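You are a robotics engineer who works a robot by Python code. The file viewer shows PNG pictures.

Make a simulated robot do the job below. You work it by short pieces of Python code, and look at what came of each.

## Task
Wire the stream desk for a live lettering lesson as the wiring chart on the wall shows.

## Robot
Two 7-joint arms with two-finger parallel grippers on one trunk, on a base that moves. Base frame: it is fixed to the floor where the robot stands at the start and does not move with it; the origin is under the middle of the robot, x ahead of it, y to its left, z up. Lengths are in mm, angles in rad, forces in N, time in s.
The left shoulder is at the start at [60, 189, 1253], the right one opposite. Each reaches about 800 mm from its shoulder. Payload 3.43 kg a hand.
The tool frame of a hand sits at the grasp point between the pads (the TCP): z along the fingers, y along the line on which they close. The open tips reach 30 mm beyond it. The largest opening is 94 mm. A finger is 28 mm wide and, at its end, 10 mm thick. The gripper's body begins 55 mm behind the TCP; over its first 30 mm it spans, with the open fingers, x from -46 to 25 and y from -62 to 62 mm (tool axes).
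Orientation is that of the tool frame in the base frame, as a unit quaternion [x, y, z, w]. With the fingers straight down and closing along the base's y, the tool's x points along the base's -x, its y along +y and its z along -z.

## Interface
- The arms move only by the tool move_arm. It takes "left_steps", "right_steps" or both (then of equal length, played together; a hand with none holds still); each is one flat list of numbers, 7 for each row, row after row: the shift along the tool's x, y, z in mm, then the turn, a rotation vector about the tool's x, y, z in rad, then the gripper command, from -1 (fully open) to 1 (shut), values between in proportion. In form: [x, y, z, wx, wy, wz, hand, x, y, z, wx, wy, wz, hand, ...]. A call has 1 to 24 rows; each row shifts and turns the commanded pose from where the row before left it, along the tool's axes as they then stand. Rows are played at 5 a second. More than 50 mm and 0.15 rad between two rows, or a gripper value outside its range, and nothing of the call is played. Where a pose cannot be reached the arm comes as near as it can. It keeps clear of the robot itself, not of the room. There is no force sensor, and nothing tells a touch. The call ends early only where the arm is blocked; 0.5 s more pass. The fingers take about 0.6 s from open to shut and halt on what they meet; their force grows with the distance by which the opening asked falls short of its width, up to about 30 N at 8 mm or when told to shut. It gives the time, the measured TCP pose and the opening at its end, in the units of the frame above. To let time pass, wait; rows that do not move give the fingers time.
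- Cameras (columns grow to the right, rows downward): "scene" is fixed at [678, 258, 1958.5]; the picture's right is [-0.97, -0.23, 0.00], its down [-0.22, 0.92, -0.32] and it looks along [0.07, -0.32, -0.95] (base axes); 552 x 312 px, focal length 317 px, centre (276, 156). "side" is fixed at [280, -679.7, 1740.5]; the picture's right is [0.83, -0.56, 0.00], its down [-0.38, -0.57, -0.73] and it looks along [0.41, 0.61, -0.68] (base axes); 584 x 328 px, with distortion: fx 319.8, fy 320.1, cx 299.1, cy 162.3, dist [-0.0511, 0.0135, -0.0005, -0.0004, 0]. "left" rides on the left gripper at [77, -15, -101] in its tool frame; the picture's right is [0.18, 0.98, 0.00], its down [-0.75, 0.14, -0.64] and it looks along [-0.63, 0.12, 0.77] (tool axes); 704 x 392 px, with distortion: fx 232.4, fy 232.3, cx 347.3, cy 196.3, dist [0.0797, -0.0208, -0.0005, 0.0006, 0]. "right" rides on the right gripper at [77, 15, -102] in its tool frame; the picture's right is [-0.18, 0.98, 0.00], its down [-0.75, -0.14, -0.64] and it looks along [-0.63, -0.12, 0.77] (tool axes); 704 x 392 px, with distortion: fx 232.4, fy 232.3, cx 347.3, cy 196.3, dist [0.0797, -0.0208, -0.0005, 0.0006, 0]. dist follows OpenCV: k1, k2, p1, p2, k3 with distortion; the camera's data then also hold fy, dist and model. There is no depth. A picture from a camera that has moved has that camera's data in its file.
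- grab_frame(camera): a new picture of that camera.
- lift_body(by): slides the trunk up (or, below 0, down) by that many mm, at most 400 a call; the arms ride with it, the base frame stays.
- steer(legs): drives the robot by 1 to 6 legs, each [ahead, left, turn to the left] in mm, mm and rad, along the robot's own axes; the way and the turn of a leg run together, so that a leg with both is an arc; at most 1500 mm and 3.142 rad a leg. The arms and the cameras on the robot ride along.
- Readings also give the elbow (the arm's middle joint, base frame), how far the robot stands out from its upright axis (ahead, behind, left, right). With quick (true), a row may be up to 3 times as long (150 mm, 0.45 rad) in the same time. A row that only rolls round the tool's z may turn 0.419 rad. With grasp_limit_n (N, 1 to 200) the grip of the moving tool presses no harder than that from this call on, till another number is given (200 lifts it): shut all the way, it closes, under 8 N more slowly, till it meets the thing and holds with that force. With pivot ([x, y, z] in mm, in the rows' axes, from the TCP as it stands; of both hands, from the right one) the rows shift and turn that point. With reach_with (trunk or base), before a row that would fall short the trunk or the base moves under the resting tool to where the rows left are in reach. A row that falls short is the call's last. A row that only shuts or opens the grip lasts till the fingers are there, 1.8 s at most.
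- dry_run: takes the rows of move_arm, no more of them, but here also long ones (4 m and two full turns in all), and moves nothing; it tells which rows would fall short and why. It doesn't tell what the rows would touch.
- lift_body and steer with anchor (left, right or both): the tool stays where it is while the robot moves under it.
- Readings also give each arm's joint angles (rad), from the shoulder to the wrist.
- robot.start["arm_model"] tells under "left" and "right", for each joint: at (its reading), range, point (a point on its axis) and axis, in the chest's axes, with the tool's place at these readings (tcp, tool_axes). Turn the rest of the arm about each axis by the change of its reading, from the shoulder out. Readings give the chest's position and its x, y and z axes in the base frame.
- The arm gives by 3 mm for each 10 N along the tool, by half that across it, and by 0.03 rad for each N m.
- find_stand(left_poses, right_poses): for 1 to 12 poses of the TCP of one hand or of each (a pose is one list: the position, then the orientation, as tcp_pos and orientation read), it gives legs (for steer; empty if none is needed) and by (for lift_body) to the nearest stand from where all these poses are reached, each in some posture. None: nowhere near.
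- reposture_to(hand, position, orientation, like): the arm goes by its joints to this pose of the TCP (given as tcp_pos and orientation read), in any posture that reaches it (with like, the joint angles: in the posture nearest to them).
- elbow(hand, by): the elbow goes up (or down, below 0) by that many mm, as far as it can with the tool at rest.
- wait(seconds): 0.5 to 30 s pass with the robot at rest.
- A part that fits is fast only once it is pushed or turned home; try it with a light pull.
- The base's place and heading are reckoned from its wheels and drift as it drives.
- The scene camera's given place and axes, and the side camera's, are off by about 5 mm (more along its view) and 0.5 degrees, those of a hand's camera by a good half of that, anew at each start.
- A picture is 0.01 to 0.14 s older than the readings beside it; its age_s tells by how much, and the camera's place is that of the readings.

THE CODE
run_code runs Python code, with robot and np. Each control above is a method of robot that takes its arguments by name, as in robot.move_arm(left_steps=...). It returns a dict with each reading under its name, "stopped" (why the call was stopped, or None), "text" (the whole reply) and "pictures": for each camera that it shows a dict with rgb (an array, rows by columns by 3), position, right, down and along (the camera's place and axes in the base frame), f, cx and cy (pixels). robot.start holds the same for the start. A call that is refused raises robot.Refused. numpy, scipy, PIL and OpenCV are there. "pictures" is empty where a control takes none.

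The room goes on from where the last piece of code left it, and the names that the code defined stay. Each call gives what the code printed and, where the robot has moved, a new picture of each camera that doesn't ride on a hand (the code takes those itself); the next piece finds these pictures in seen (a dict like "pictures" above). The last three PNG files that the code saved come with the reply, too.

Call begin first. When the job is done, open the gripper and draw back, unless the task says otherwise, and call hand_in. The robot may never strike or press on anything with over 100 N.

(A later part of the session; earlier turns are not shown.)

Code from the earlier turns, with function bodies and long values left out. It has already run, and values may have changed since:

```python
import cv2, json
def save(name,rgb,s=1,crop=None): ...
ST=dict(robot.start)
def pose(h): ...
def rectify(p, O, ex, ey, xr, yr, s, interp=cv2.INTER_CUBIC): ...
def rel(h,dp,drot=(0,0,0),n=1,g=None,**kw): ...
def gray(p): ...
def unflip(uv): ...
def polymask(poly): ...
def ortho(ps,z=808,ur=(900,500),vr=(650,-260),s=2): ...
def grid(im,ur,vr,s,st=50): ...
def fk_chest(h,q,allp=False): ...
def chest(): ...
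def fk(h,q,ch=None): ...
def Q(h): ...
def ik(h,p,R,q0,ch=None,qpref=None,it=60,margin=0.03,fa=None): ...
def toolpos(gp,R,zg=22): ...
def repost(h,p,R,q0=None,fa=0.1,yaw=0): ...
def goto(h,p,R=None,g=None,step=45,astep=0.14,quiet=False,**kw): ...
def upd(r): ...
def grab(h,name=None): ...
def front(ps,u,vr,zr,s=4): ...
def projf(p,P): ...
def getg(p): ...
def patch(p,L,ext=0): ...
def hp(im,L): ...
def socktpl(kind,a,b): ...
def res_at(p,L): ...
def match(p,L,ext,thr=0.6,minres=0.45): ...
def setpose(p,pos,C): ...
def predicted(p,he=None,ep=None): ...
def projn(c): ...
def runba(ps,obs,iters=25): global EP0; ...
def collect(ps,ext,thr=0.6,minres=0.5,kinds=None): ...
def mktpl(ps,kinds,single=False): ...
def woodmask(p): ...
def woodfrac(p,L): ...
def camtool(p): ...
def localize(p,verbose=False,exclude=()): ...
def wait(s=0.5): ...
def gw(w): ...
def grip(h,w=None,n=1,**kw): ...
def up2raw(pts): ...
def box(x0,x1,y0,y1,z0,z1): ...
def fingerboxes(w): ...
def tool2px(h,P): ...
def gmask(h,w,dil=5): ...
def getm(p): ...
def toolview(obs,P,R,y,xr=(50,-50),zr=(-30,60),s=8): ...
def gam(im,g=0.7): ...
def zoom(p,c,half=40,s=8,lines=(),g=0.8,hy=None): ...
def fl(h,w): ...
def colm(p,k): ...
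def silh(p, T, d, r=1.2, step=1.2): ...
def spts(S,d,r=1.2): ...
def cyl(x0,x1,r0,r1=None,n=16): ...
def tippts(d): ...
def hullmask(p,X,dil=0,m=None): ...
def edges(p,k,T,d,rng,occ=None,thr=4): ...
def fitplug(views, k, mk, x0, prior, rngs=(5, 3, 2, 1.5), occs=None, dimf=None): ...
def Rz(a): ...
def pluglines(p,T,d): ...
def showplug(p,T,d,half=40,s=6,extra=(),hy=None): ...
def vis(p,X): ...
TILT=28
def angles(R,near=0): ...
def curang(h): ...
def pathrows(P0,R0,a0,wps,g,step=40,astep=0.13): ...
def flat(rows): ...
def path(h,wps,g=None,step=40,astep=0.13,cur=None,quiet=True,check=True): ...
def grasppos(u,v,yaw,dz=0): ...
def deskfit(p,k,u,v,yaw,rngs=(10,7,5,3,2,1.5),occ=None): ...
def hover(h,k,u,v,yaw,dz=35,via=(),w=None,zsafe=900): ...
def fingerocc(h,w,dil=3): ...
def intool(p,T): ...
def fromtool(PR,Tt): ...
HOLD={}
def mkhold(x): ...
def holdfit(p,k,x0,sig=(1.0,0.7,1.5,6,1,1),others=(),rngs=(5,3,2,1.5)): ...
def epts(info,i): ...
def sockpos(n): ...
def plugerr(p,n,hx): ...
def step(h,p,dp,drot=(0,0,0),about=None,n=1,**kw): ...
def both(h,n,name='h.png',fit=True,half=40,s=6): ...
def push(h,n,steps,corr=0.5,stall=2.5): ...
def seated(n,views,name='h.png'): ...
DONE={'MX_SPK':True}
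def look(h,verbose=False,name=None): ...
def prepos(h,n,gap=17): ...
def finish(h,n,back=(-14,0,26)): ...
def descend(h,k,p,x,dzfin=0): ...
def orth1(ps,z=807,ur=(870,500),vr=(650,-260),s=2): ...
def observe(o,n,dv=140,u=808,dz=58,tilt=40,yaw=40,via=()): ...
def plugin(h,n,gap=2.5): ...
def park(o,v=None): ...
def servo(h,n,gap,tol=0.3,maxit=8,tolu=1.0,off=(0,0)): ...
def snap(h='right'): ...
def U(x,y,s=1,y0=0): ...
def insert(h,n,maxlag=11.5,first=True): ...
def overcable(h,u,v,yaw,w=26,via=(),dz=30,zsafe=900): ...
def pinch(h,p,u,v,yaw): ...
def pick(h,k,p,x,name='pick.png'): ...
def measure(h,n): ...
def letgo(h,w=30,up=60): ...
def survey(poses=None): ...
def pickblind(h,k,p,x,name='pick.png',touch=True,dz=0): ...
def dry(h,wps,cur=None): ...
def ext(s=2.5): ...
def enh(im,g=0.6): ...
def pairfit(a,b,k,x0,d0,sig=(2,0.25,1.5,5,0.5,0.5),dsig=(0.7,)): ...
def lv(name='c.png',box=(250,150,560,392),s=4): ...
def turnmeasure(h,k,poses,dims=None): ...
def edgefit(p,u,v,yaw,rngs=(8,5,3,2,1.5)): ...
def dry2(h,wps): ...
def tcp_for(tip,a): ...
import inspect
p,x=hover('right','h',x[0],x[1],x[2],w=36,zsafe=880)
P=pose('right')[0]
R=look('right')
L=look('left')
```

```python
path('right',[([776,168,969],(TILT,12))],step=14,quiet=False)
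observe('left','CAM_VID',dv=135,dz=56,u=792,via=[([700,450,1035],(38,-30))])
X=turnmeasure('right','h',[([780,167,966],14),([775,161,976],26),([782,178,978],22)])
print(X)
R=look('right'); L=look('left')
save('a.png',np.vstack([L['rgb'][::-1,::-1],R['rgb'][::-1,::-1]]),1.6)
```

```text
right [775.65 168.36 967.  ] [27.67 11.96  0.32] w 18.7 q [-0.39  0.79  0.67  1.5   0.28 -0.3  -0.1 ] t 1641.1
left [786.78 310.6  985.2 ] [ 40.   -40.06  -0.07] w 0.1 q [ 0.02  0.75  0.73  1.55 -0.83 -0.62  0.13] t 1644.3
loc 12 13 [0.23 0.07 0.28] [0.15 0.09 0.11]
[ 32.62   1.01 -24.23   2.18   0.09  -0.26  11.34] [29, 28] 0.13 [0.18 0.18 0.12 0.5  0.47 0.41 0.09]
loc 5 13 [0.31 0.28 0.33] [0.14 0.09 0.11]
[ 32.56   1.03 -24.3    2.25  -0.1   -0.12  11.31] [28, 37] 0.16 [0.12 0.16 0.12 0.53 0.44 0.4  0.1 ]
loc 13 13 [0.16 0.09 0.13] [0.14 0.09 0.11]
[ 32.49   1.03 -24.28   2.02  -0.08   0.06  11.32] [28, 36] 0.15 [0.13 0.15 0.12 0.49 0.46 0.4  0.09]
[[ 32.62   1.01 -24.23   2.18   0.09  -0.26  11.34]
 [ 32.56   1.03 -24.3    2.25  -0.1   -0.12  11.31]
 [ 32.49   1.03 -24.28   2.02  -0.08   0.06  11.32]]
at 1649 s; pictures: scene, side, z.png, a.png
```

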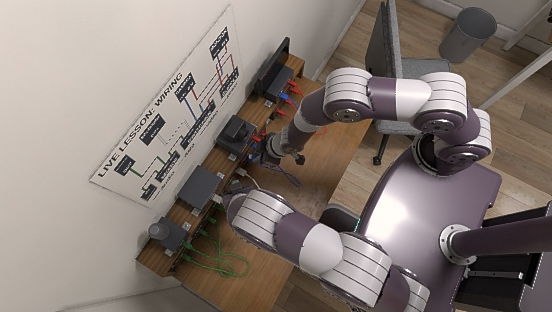

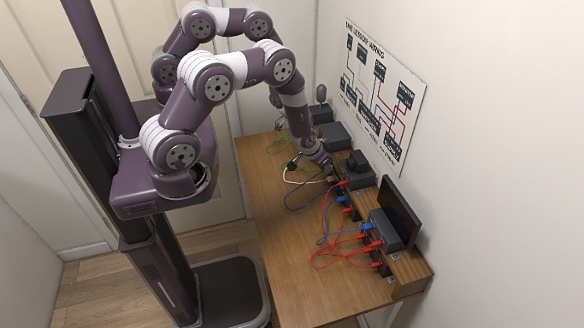

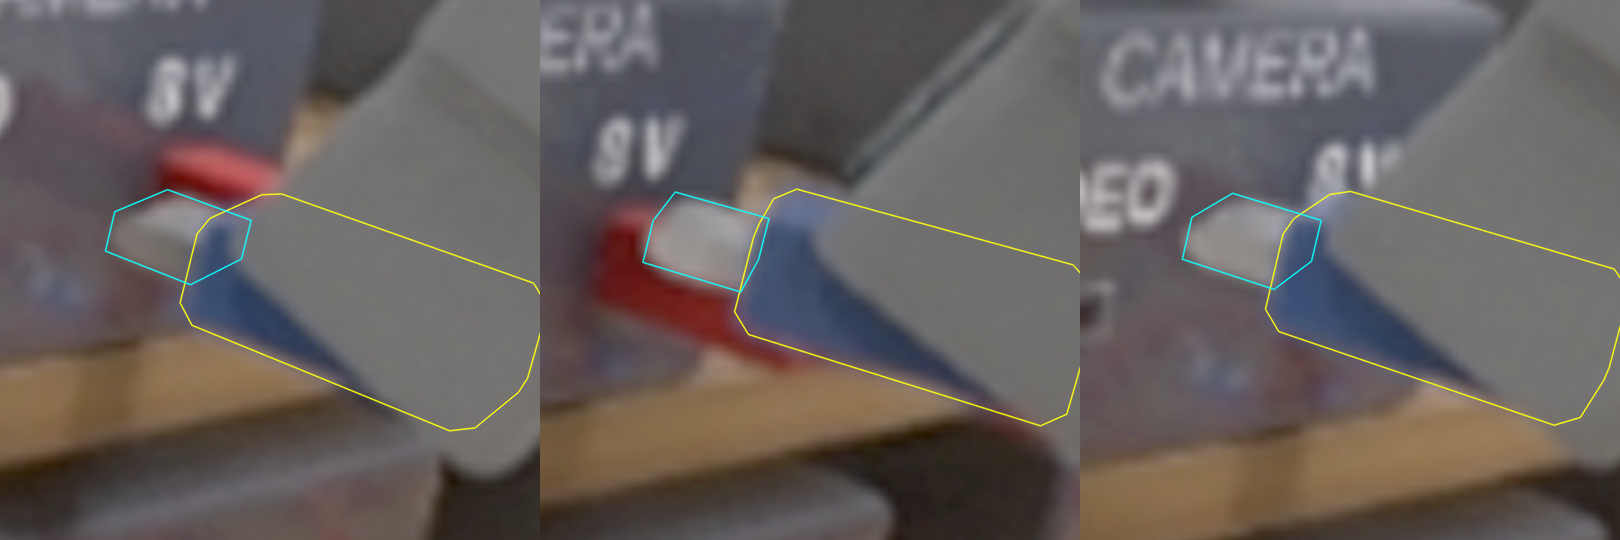

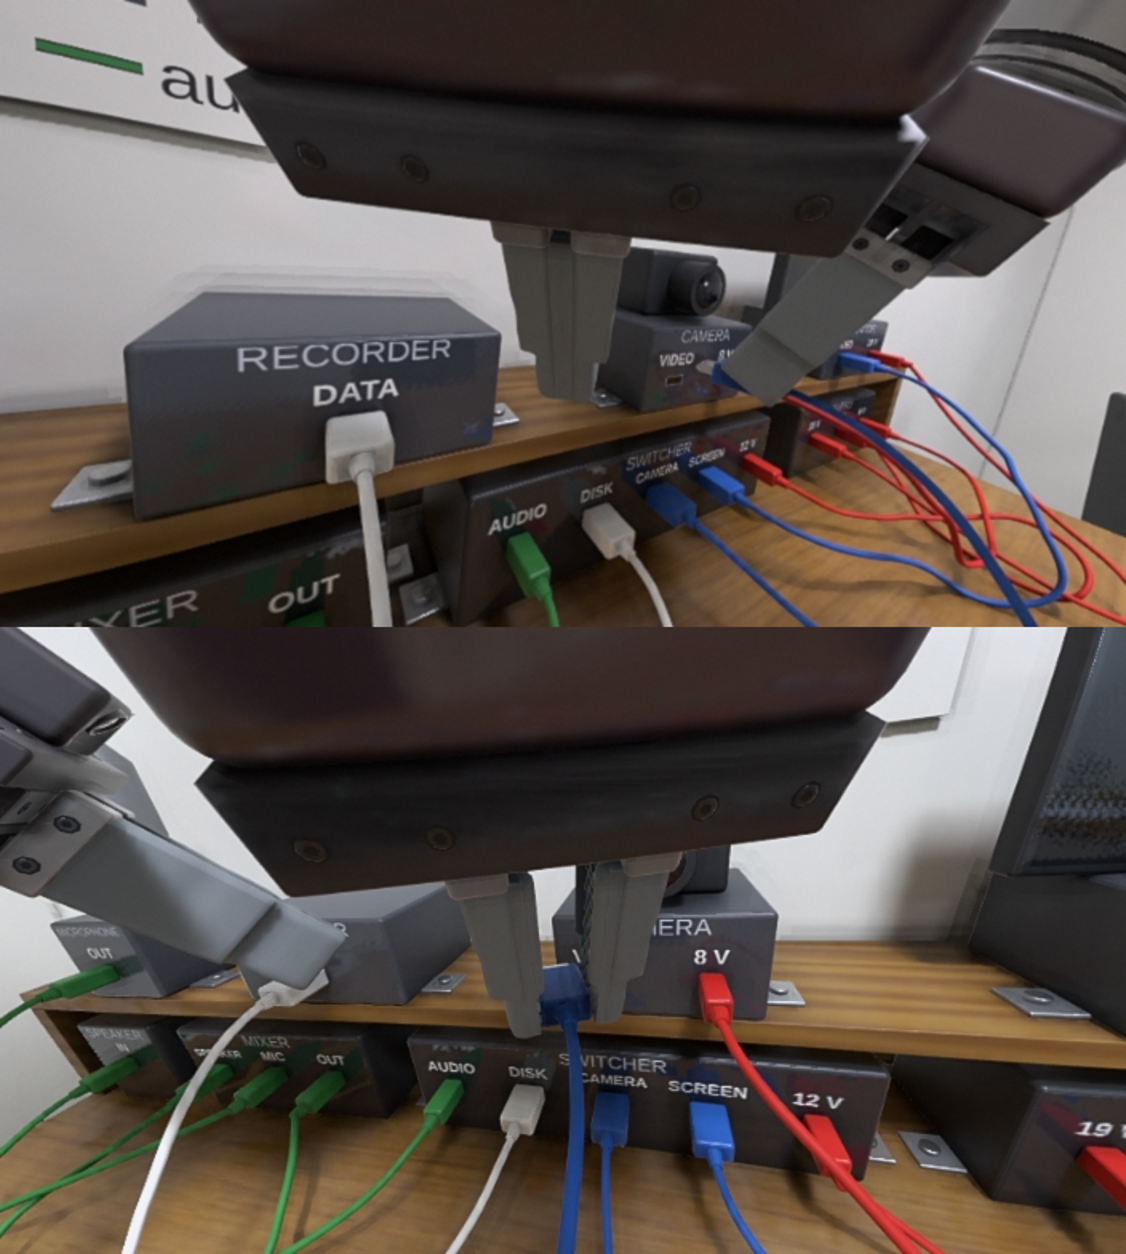

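```python
HOLD['right']=np.array([32.55,0.95,-24.27,2.15,0,0])
path('right',[(prepos('right','CAM_VID'),(TILT,0))],step=10); wait()
ok=plugin('right','CAM_VID')
```

```text
servo 7 [-1.71 -0.01 -0.18] rot [-0.25 -0.33  0.14] loc 15 sd [0.05 0.05 0.06]
 push lag 0.9 tip [-0.07 -0.18  0.05] rot [-0.26 -0.37  0.15] loc 15 w 18.7
 push lag 1.7 tip [1.62 0.2  0.09] rot [-0.27 -0.17  0.14] loc 14 w 18.7
 push lag 3.2 tip [2.64 0.17 0.06] rot [-0.25 -0.01  0.19] loc 14 w 18.7
 push lag 4.3 tip [ 4.04 -0.03  0.04] rot [-0.23  0.15  0.27] loc 13 w 18.7
 push lag 6.0 tip [ 4.76 -0.12  0.04] rot [-0.24  0.28  0.23] loc 13 w 18.7
 push lag 4.4 tip [ 8.85 -0.3  -0.  ] rot [-0.19  0.22  0.25] loc 13 w 18.7
 push lag 5.9 tip [ 8.92 -0.31 -0.02] rot [-0.2   0.36  0.2 ] loc 13 w 18.7
 push lag 7.3 tip [ 8.95 -0.3  -0.03] rot [-0.16  0.51  0.2 ] loc 13 w 18.7
home True
pull [ 8.98 -0.31  0.06] [-0.21 -0.45  0.17] moved 0.03
open (array([10.57, -1.07, -0.73]), array([-0.3 , -0.28,  0.16]))
CAM_VID shoulder offset [-0.27  0.01  0.2 ] rot [ 0.35 -0.37  1.03] [77, 55] 0.2 [0.17 0.09 0.13]
at 1671 s; pictures: scene, side, h.png
```

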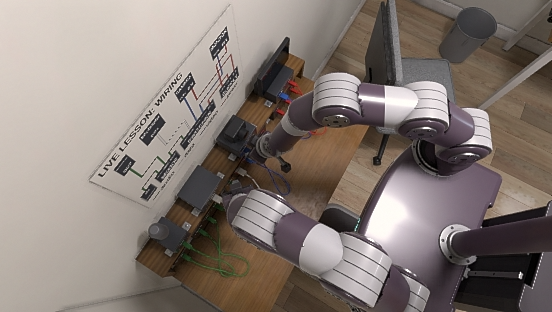

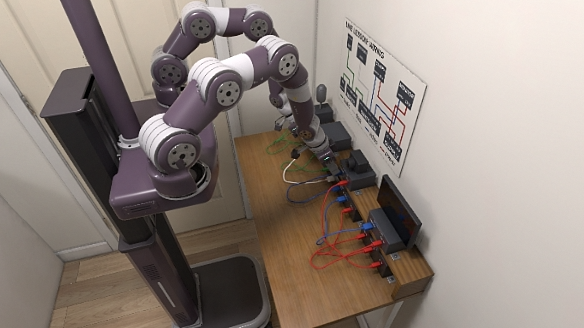

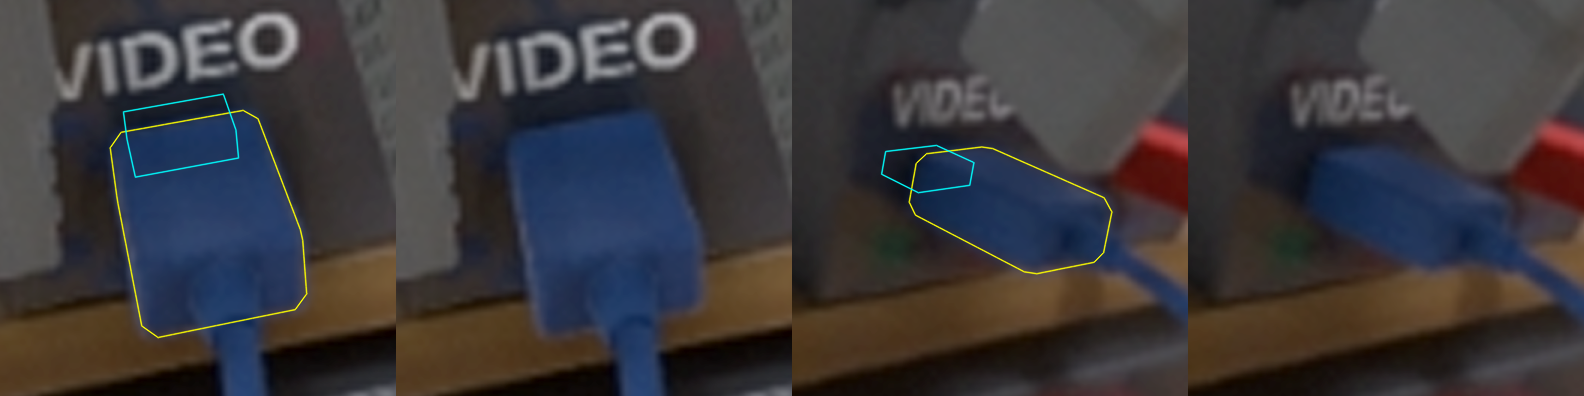

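```python
VIEWS=[]
P=pose('right')[0]
path('right',[(P+[-30,0,30],(TILT,0)),([760,110,1000],(35,0))],step=20)
path('left',[([755,345,1015],(40,-38))],step=20)
for v,y in [(110,15),(20,20),(-40,0),(-110,-10),(-170,20)]:
    path('right',[([765,v,995],(35,y))],step=30); wait(); VIEWS.append(look('right'))
for v,y in [(250,-10),(330,-20),(400,0),(480,-15),(545,10),(590,-15)]:
    path('left',[([765,v,995],(35,y))],step=30); wait(); VIEWS.append(look('left'))
print([p['loc'] for p in VIEWS])
ims=[p['rgb'][::-1,::-1][130:392,100:620] for p in VIEWS]
save('a.png',np.vstack([np.hstack(ims[0:2]),np.hstack(ims[2:4]),np.hstack([ims[4],ims[5]])]),1.6)
save('c.png',np.vstack([np.hstack(ims[6:8]),np.hstack(ims[8:10]),np.hstack([ims[10],ims[10]*0])]),1.6)
print(list(DONE))
```

```text
[24, 22, 16, 6, 13, 22, 21, 20, 24, 10, 14]
['MX_SPK', 'SPK_IN', 'MX_MIC', 'MIC_OUT', 'SW_DISK', 'SW_AUD', 'MX_OUT', 'REC', 'SW_CAM', 'SW_12', 'SW_SCR', 'SU_19', 'SU_12', 'SU_8', 'CAM_8', 'MON_19', 'MON_VID', 'CAM_VID']
at 1693 s; pictures: scene, side, a.png, c.png
```

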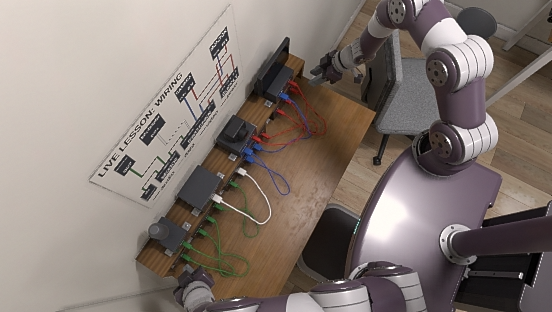

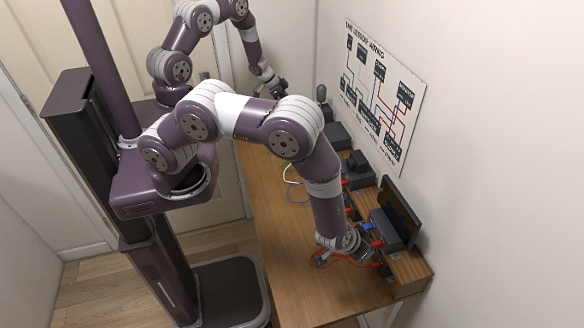

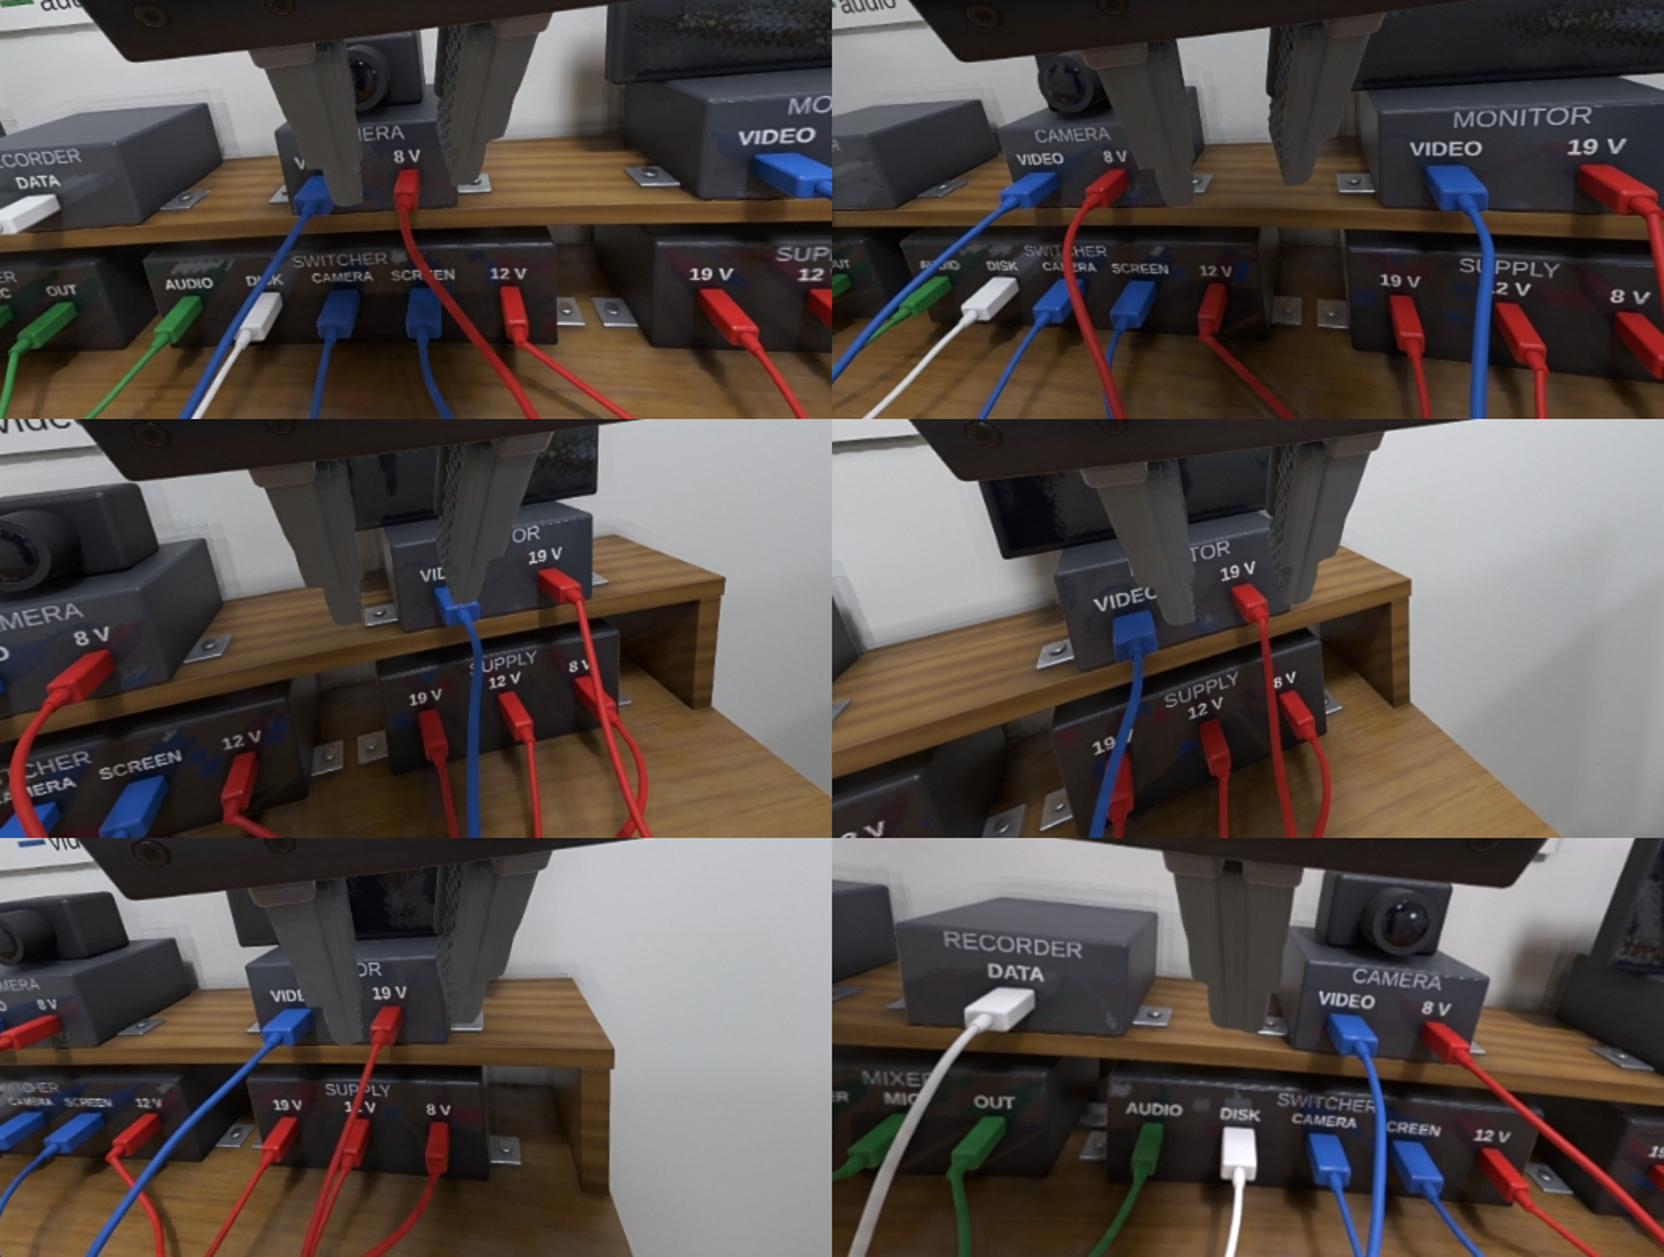

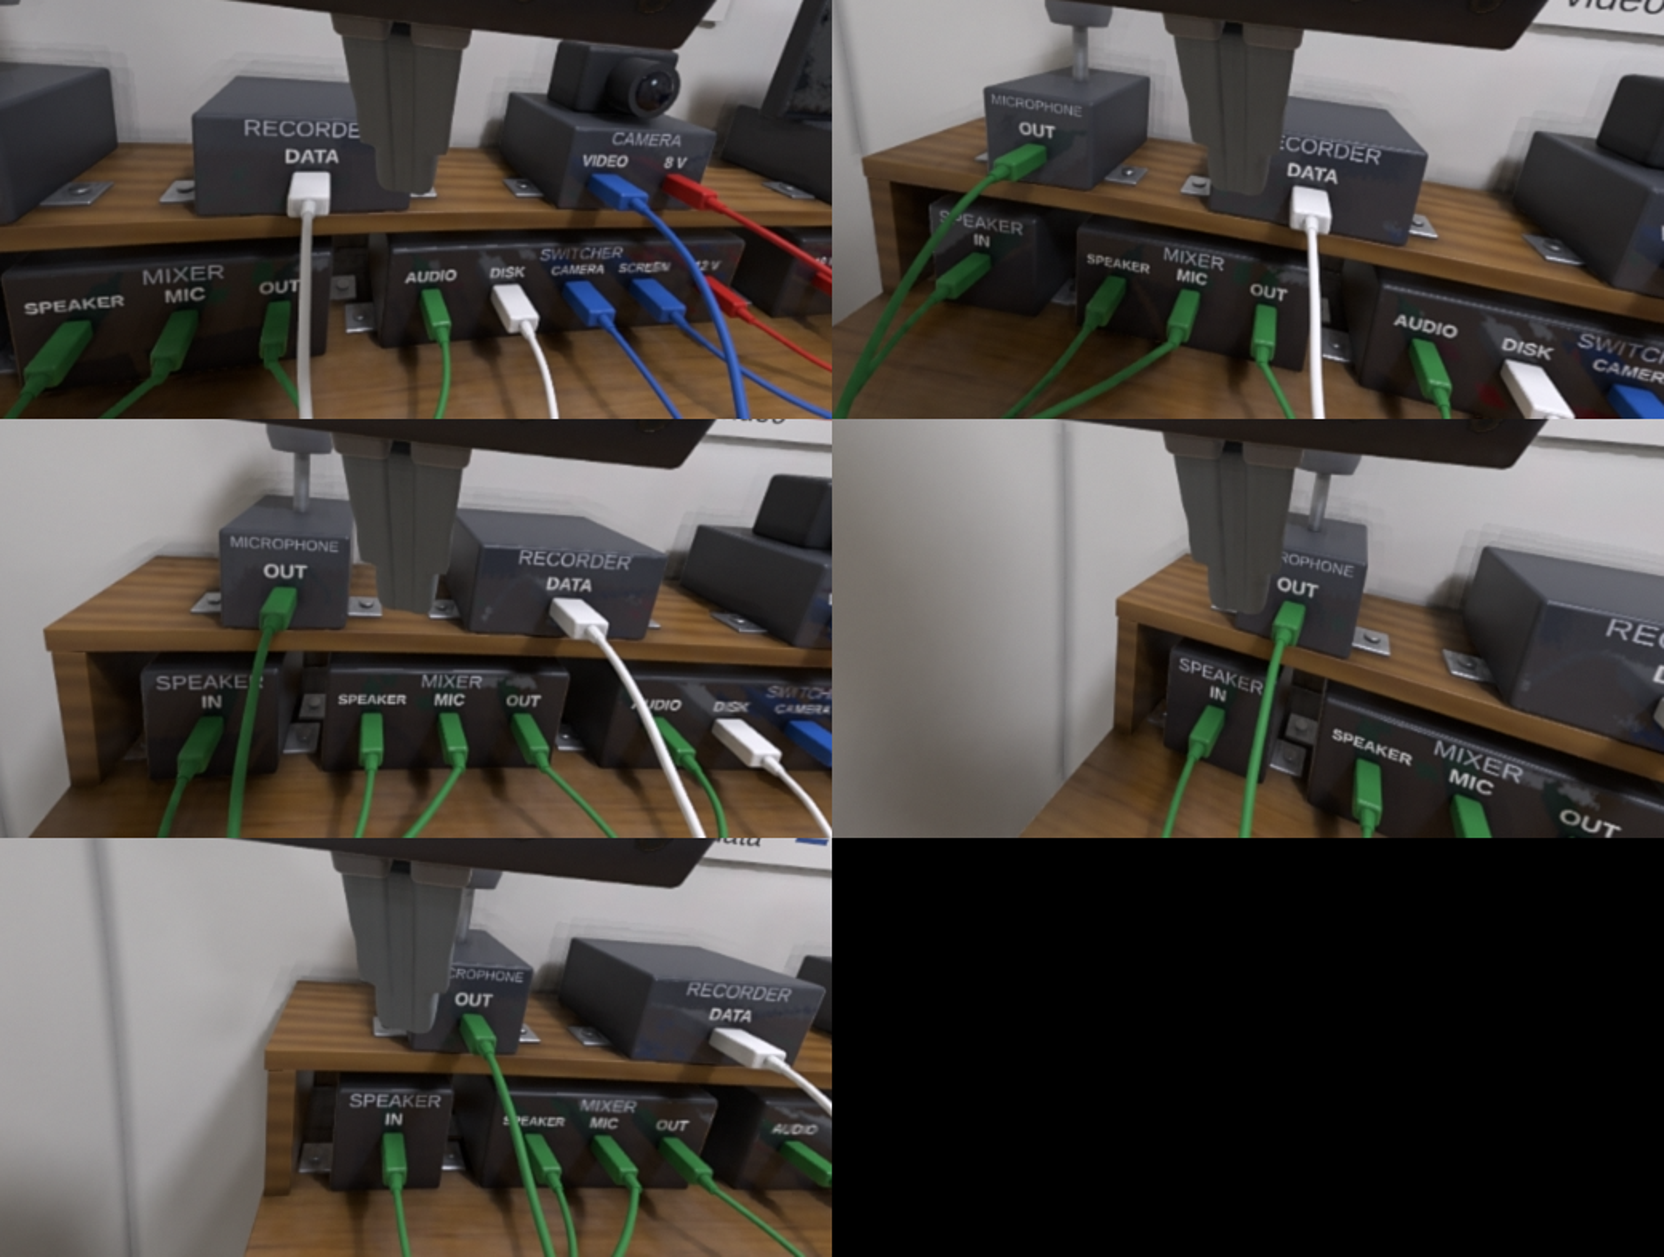

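```python
for n in DONE:
    S=sockpos(n)
    vs=sorted([p for p in VIEWS if p['loc']>=8],key=lambda p:np.linalg.norm(p['position']-S))[:3]
    try: seated(n,vs,name=None)
    except Exception as e: print(n,'err',e)
TOP=[]
for P_,a_ in [([740,520,990],(0,0)),([740,400,990],(0,0))]:
    path('left',[(P_,a_)],step=30); wait(); TOP.append(look('left'))
path('left',[([700,560,1040],(30,-15))],step=30)
for P_,a_ in [([745,-90,1000],(0,0)),([745,20,1000],(0,0)),([740,180,1000],(0,0))]:
    path('right',[(P_,a_)],step=30); wait(); TOP.append(look('right'))
save('a.png',np.vstack([p['rgb'][::-1,::-1][130:] for p in TOP[:2]]),2.2)
save('c.png',np.vstack([p['rgb'][::-1,::-1][130:] for p in TOP[2:]]),2.2)
```

```text
MX_SPK shoulder offset [-0.82 -0.11  0.48] rot [ 0.3  -0.11 -0.11] [66, 55, 54] 0.17 [0.18 0.08 0.19]
SPK_IN shoulder offset [-1.09 -0.34  0.84] rot [-2.29  0.05 -0.15] [57, 52, 65] 0.16 [0.17 0.08 0.18]
MX_MIC shoulder offset [-0.98 -0.17  0.85] rot [-1.44 -0.2  -0.27] [56, 49, 71] 0.19 [0.16 0.08 0.18]
MIC_OUT shoulder offset [-0.55 -0.14  0.38] rot [-0.15  0.12 -0.24] [40, 51, 47] 0.15 [0.2  0.08 0.12]
SW_DISK shoulder offset [-0.48  0.06  0.24] rot [-0.35 -0.61 -0.25] [57, 51, 29] 0.1 [0.13 0.09 0.19]
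SW_AUD shoulder offset [-0.81 -0.08  0.62] rot [ 0.15  0.34 -0.85] [57, 51, 66] 0.19 [0.15 0.09 0.17]
MX_OUT shoulder offset [-0.83 -0.16  0.65] rot [0.39 0.47 0.06] [60, 57, 55] 0.23 [0.18 0.08 0.2 ]
REC shoulder offset [-0.69  0.03  0.44] rot [ 0.13 -0.46 -0.07] [53, 50, 59] 0.15 [0.14 0.09 0.11]
SW_CAM shoulder offset [-0.83  0.03  0.56] rot [-0.56  0.86  0.44] [65, 62, 61] 0.17 [0.11 0.11 0.13]
SW_12 shoulder offset [-0.26  0.08  0.03] rot [0.45 0.2  0.52] [57, 51, 63] 0.15 [0.18 0.1  0.19]
SW_SCR shoulder offset [-0.66 -0.18  0.47] rot [-0.92 -1.1   0.13] [60, 61, 68] 0.17 [0.1  0.1  0.13]
SU_19 shoulder offset [-0.29 -0.16 -0.32] rot [ 0.94 -0.25  0.16] [63, 55, 73] 0.16 [0.16 0.1  0.17]
SU_12 shoulder offset [-0.52  0.21  0.26] rot [-1.23  0.32 -0.38] [73, 51, 30] 0.16 [0.2  0.11 0.19]
SU_8 shoulder offset [-0.65  0.25  0.47] rot [0.64 0.11 0.05] [53, 45, 77] 0.18 [0.14 0.13 0.16]
CAM_8 shoulder offset [-0.46  0.11  0.61] rot [0.81 0.95 0.38] [44, 49, 57] 0.2 [0.17 0.13 0.1 ]
MON_19 shoulder offset [-0.41 -0.    0.08] rot [ 1.73  1.97 -0.05] [38, 48, 83] 0.17 [0.14 0.1  0.09]
MON_VID shoulder offset [-0.72  0.08  0.48] rot [ 0.18  0.57 -0.09] [73, 27, 39] 0.12 [0.14 0.12 0.1 ]
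CAM_VID shoulder offset [-0.52  0.05  0.56] rot [-0.2  -0.89  1.12] [62, 25, 63] 0.16 [0.14 0.16 0.11]
Traceback (most recent call last):
  File "code207", line 8, in <module>
    path('left',[(P_,a_)],step=30); wait(); TOP.append(look('left'))
    ~~~~^^^^^^^^^^^^^^^^^^^^^^^^^^
  File "code29", line 28, in path
    if bad: raise RuntimeError('dry run: '+str(bad))
            ^^^^^^^^^^^^^^^^^^^^^^^^^^^^^^^^^^^^^^^^
RuntimeError: dry run: ['left hand would fall short: row 6 (row 6: joint 5 at its end (1 is at the shoulder); short by 11.0 mm and 0.105 rad; another posture of the arm reaches the last pose; with reach_with the robot looks for a place from which the rows are in reach)']
at 1693 s; pictures: scene, side
```

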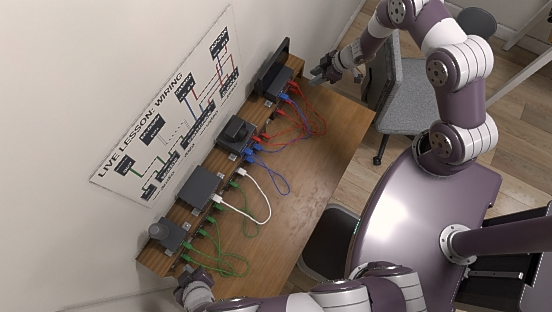

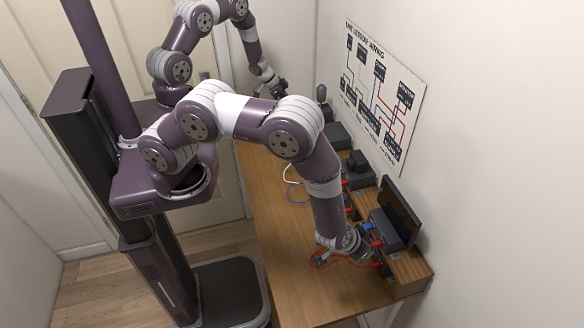

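```python
TOP=[]
for P_,a_ in [([680,530,975],(22,-10)),([690,420,975],(20,0))]:
    try: path('left',[(P_,a_)],step=30); wait(); TOP.append(look('left'))
    except RuntimeError as e: print(e)
path('left',[([690,540,1040],(32,-15))],step=30)
n1=len(TOP)
for P_,a_ in [([680,-110,985],(20,0)),([680,-20,985],(20,0)),([670,150,990],(20,0))]:
    try: path('right',[(P_,a_)],step=30); wait(); TOP.append(look('right'))
    except RuntimeError as e: print(e)
save('a.png',np.vstack([p['rgb'][::-1,::-1][130:] for p in TOP[:n1]]),2.2)
save('c.png',np.vstack([p['rgb'][::-1,::-1][130:] for p in TOP[n1:]]),2.2)
```

```text
at 1705 s; pictures: scene, side, a.png, c.png
```

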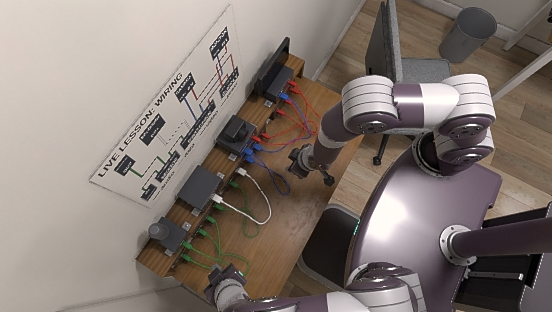

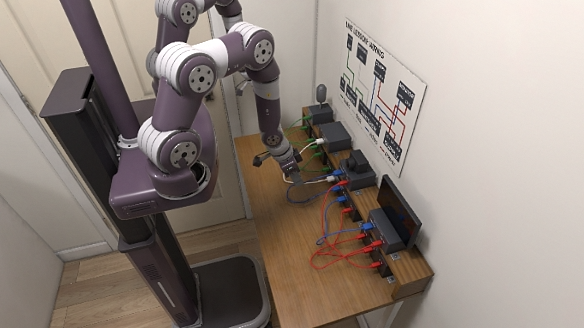

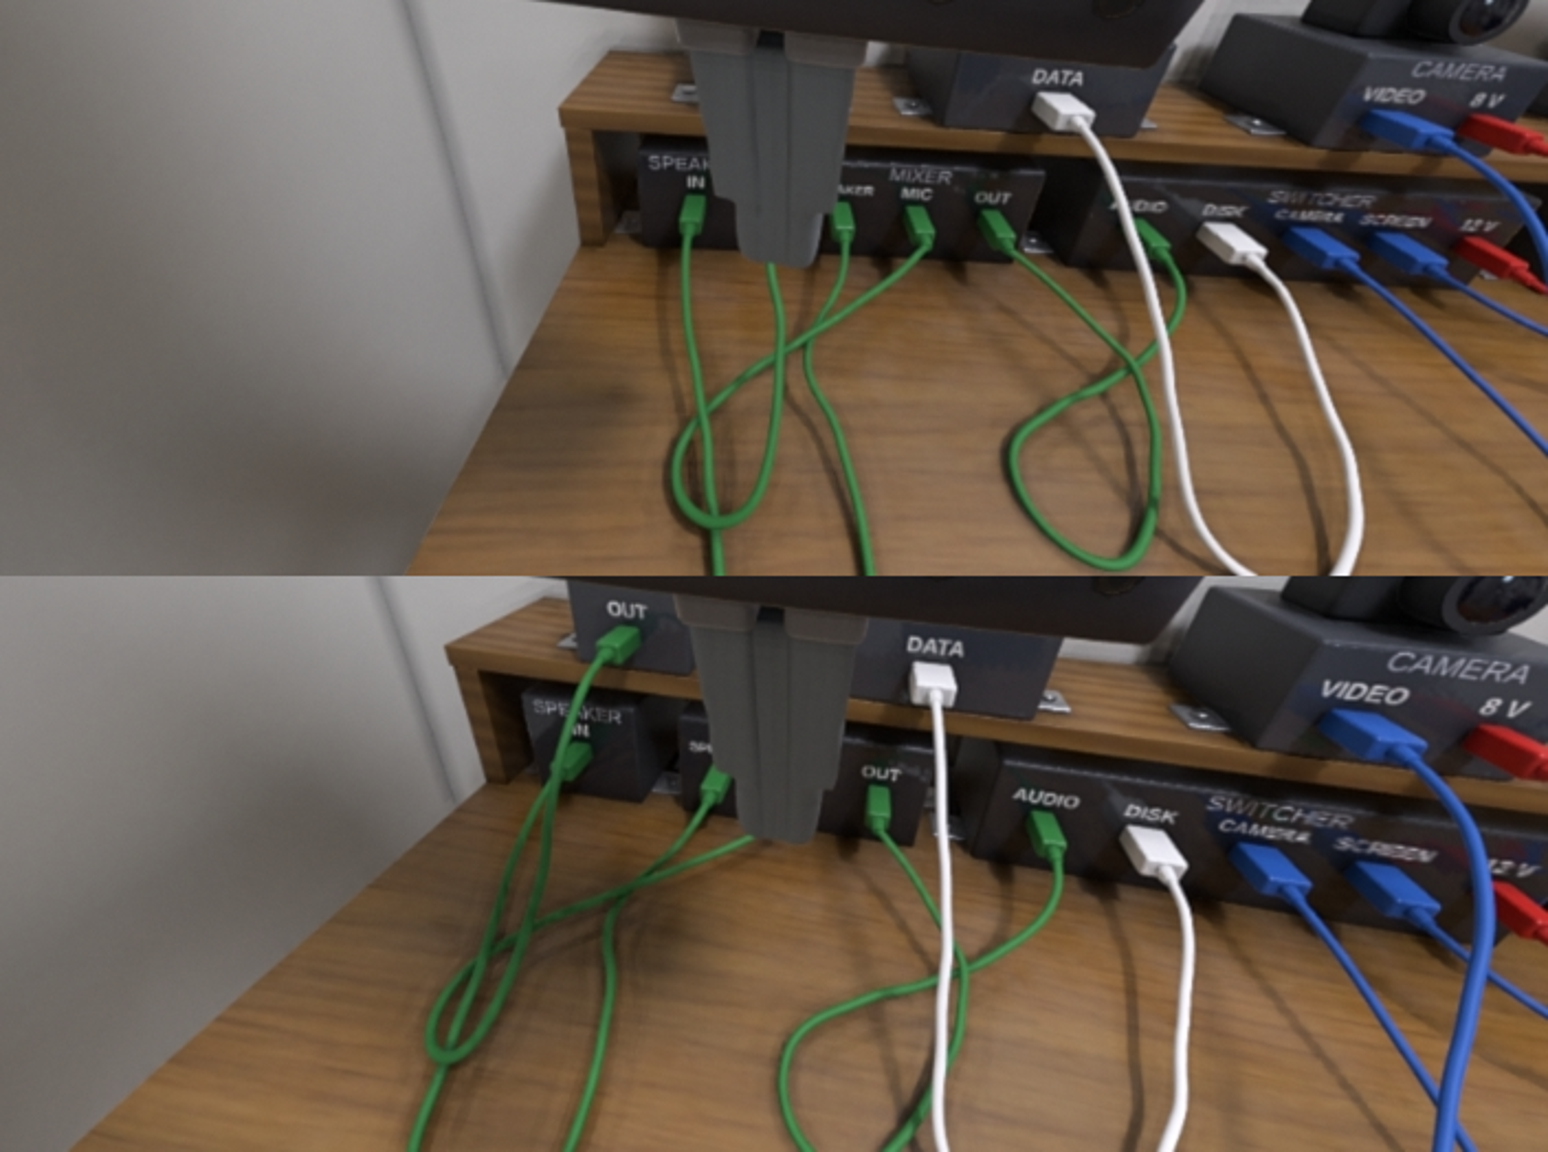

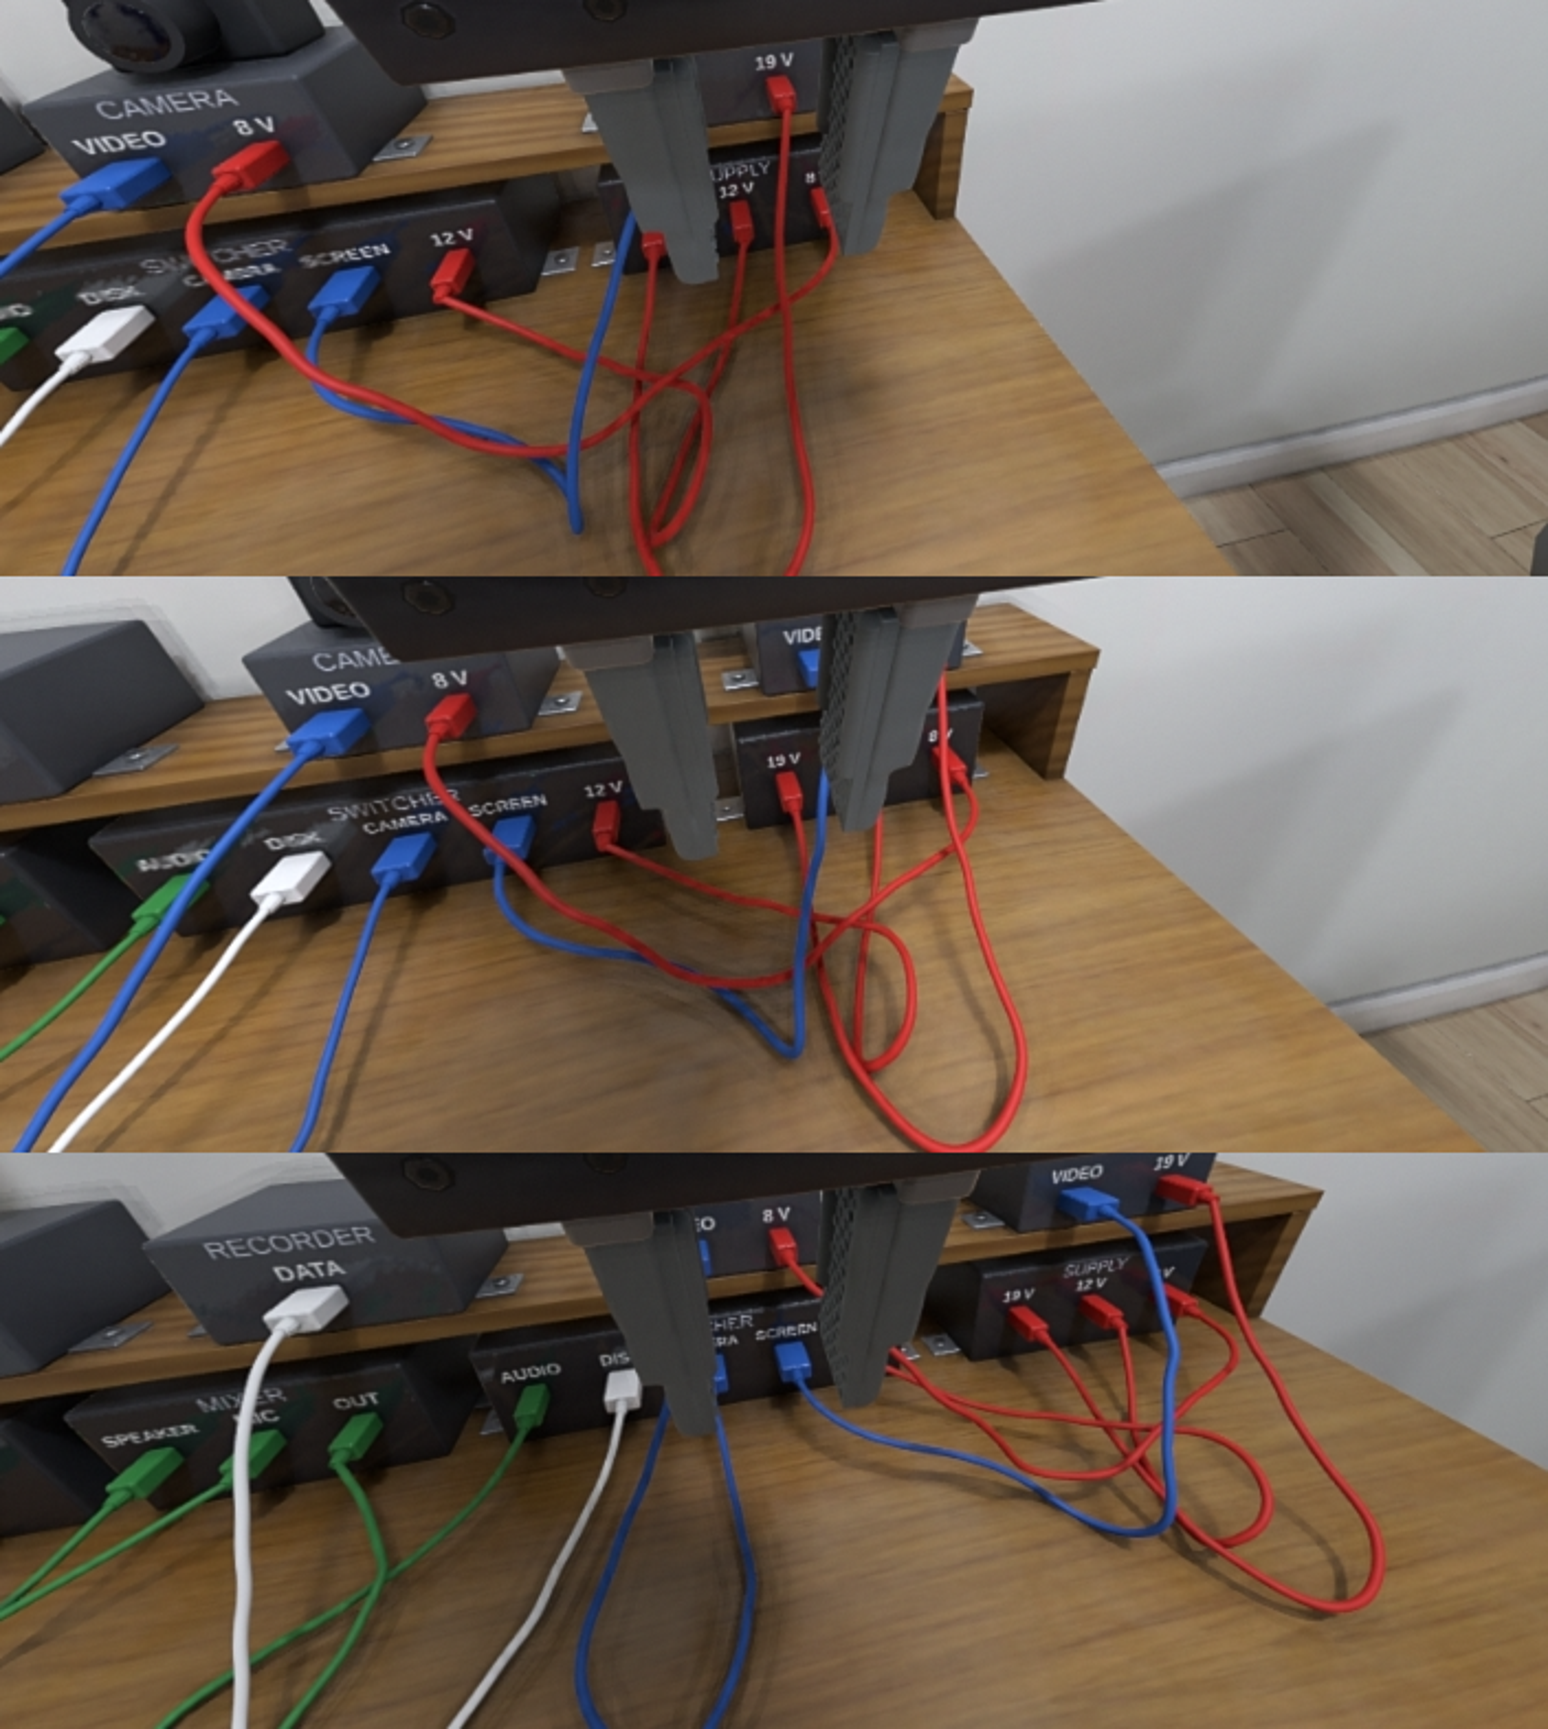

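```python
path('right',[([680,40,1080],(35,5))],g=-1.,step=30,quiet=False)
path('left',[([680,480,1080],(35,-10))],g=-1.,step=30,quiet=False)
wait()
s=grab('side'); c=grab('scene')
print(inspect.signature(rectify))
R=look('right'); L=look('left')
save('a.png',np.vstack([L['rgb'][::-1,::-1],R['rgb'][::-1,::-1]]),1.8)
save('c.png',np.hstack([cv2.resize(np.ascontiguousarray(s['rgb'][10:190,330:440]),None,fx=6,fy=6,interpolation=cv2.INTER_CUBIC),cv2.resize(np.ascontiguousarray(np.rot90(c['rgb'][0:240,80:260],-1)),None,fx=6,fy=6,interpolation=cv2.INTER_CUBIC)]),0.8)
ext(); print(ST['left_grip_width'],ST['right_grip_width'])
```

```text
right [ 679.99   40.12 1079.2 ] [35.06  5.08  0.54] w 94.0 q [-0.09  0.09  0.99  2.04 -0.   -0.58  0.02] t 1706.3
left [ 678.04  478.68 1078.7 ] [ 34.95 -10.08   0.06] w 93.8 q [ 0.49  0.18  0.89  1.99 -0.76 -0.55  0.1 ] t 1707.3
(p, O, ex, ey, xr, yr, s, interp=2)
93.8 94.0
at 1708 s; pictures: scene, side, a.png, c.png, b.png
```

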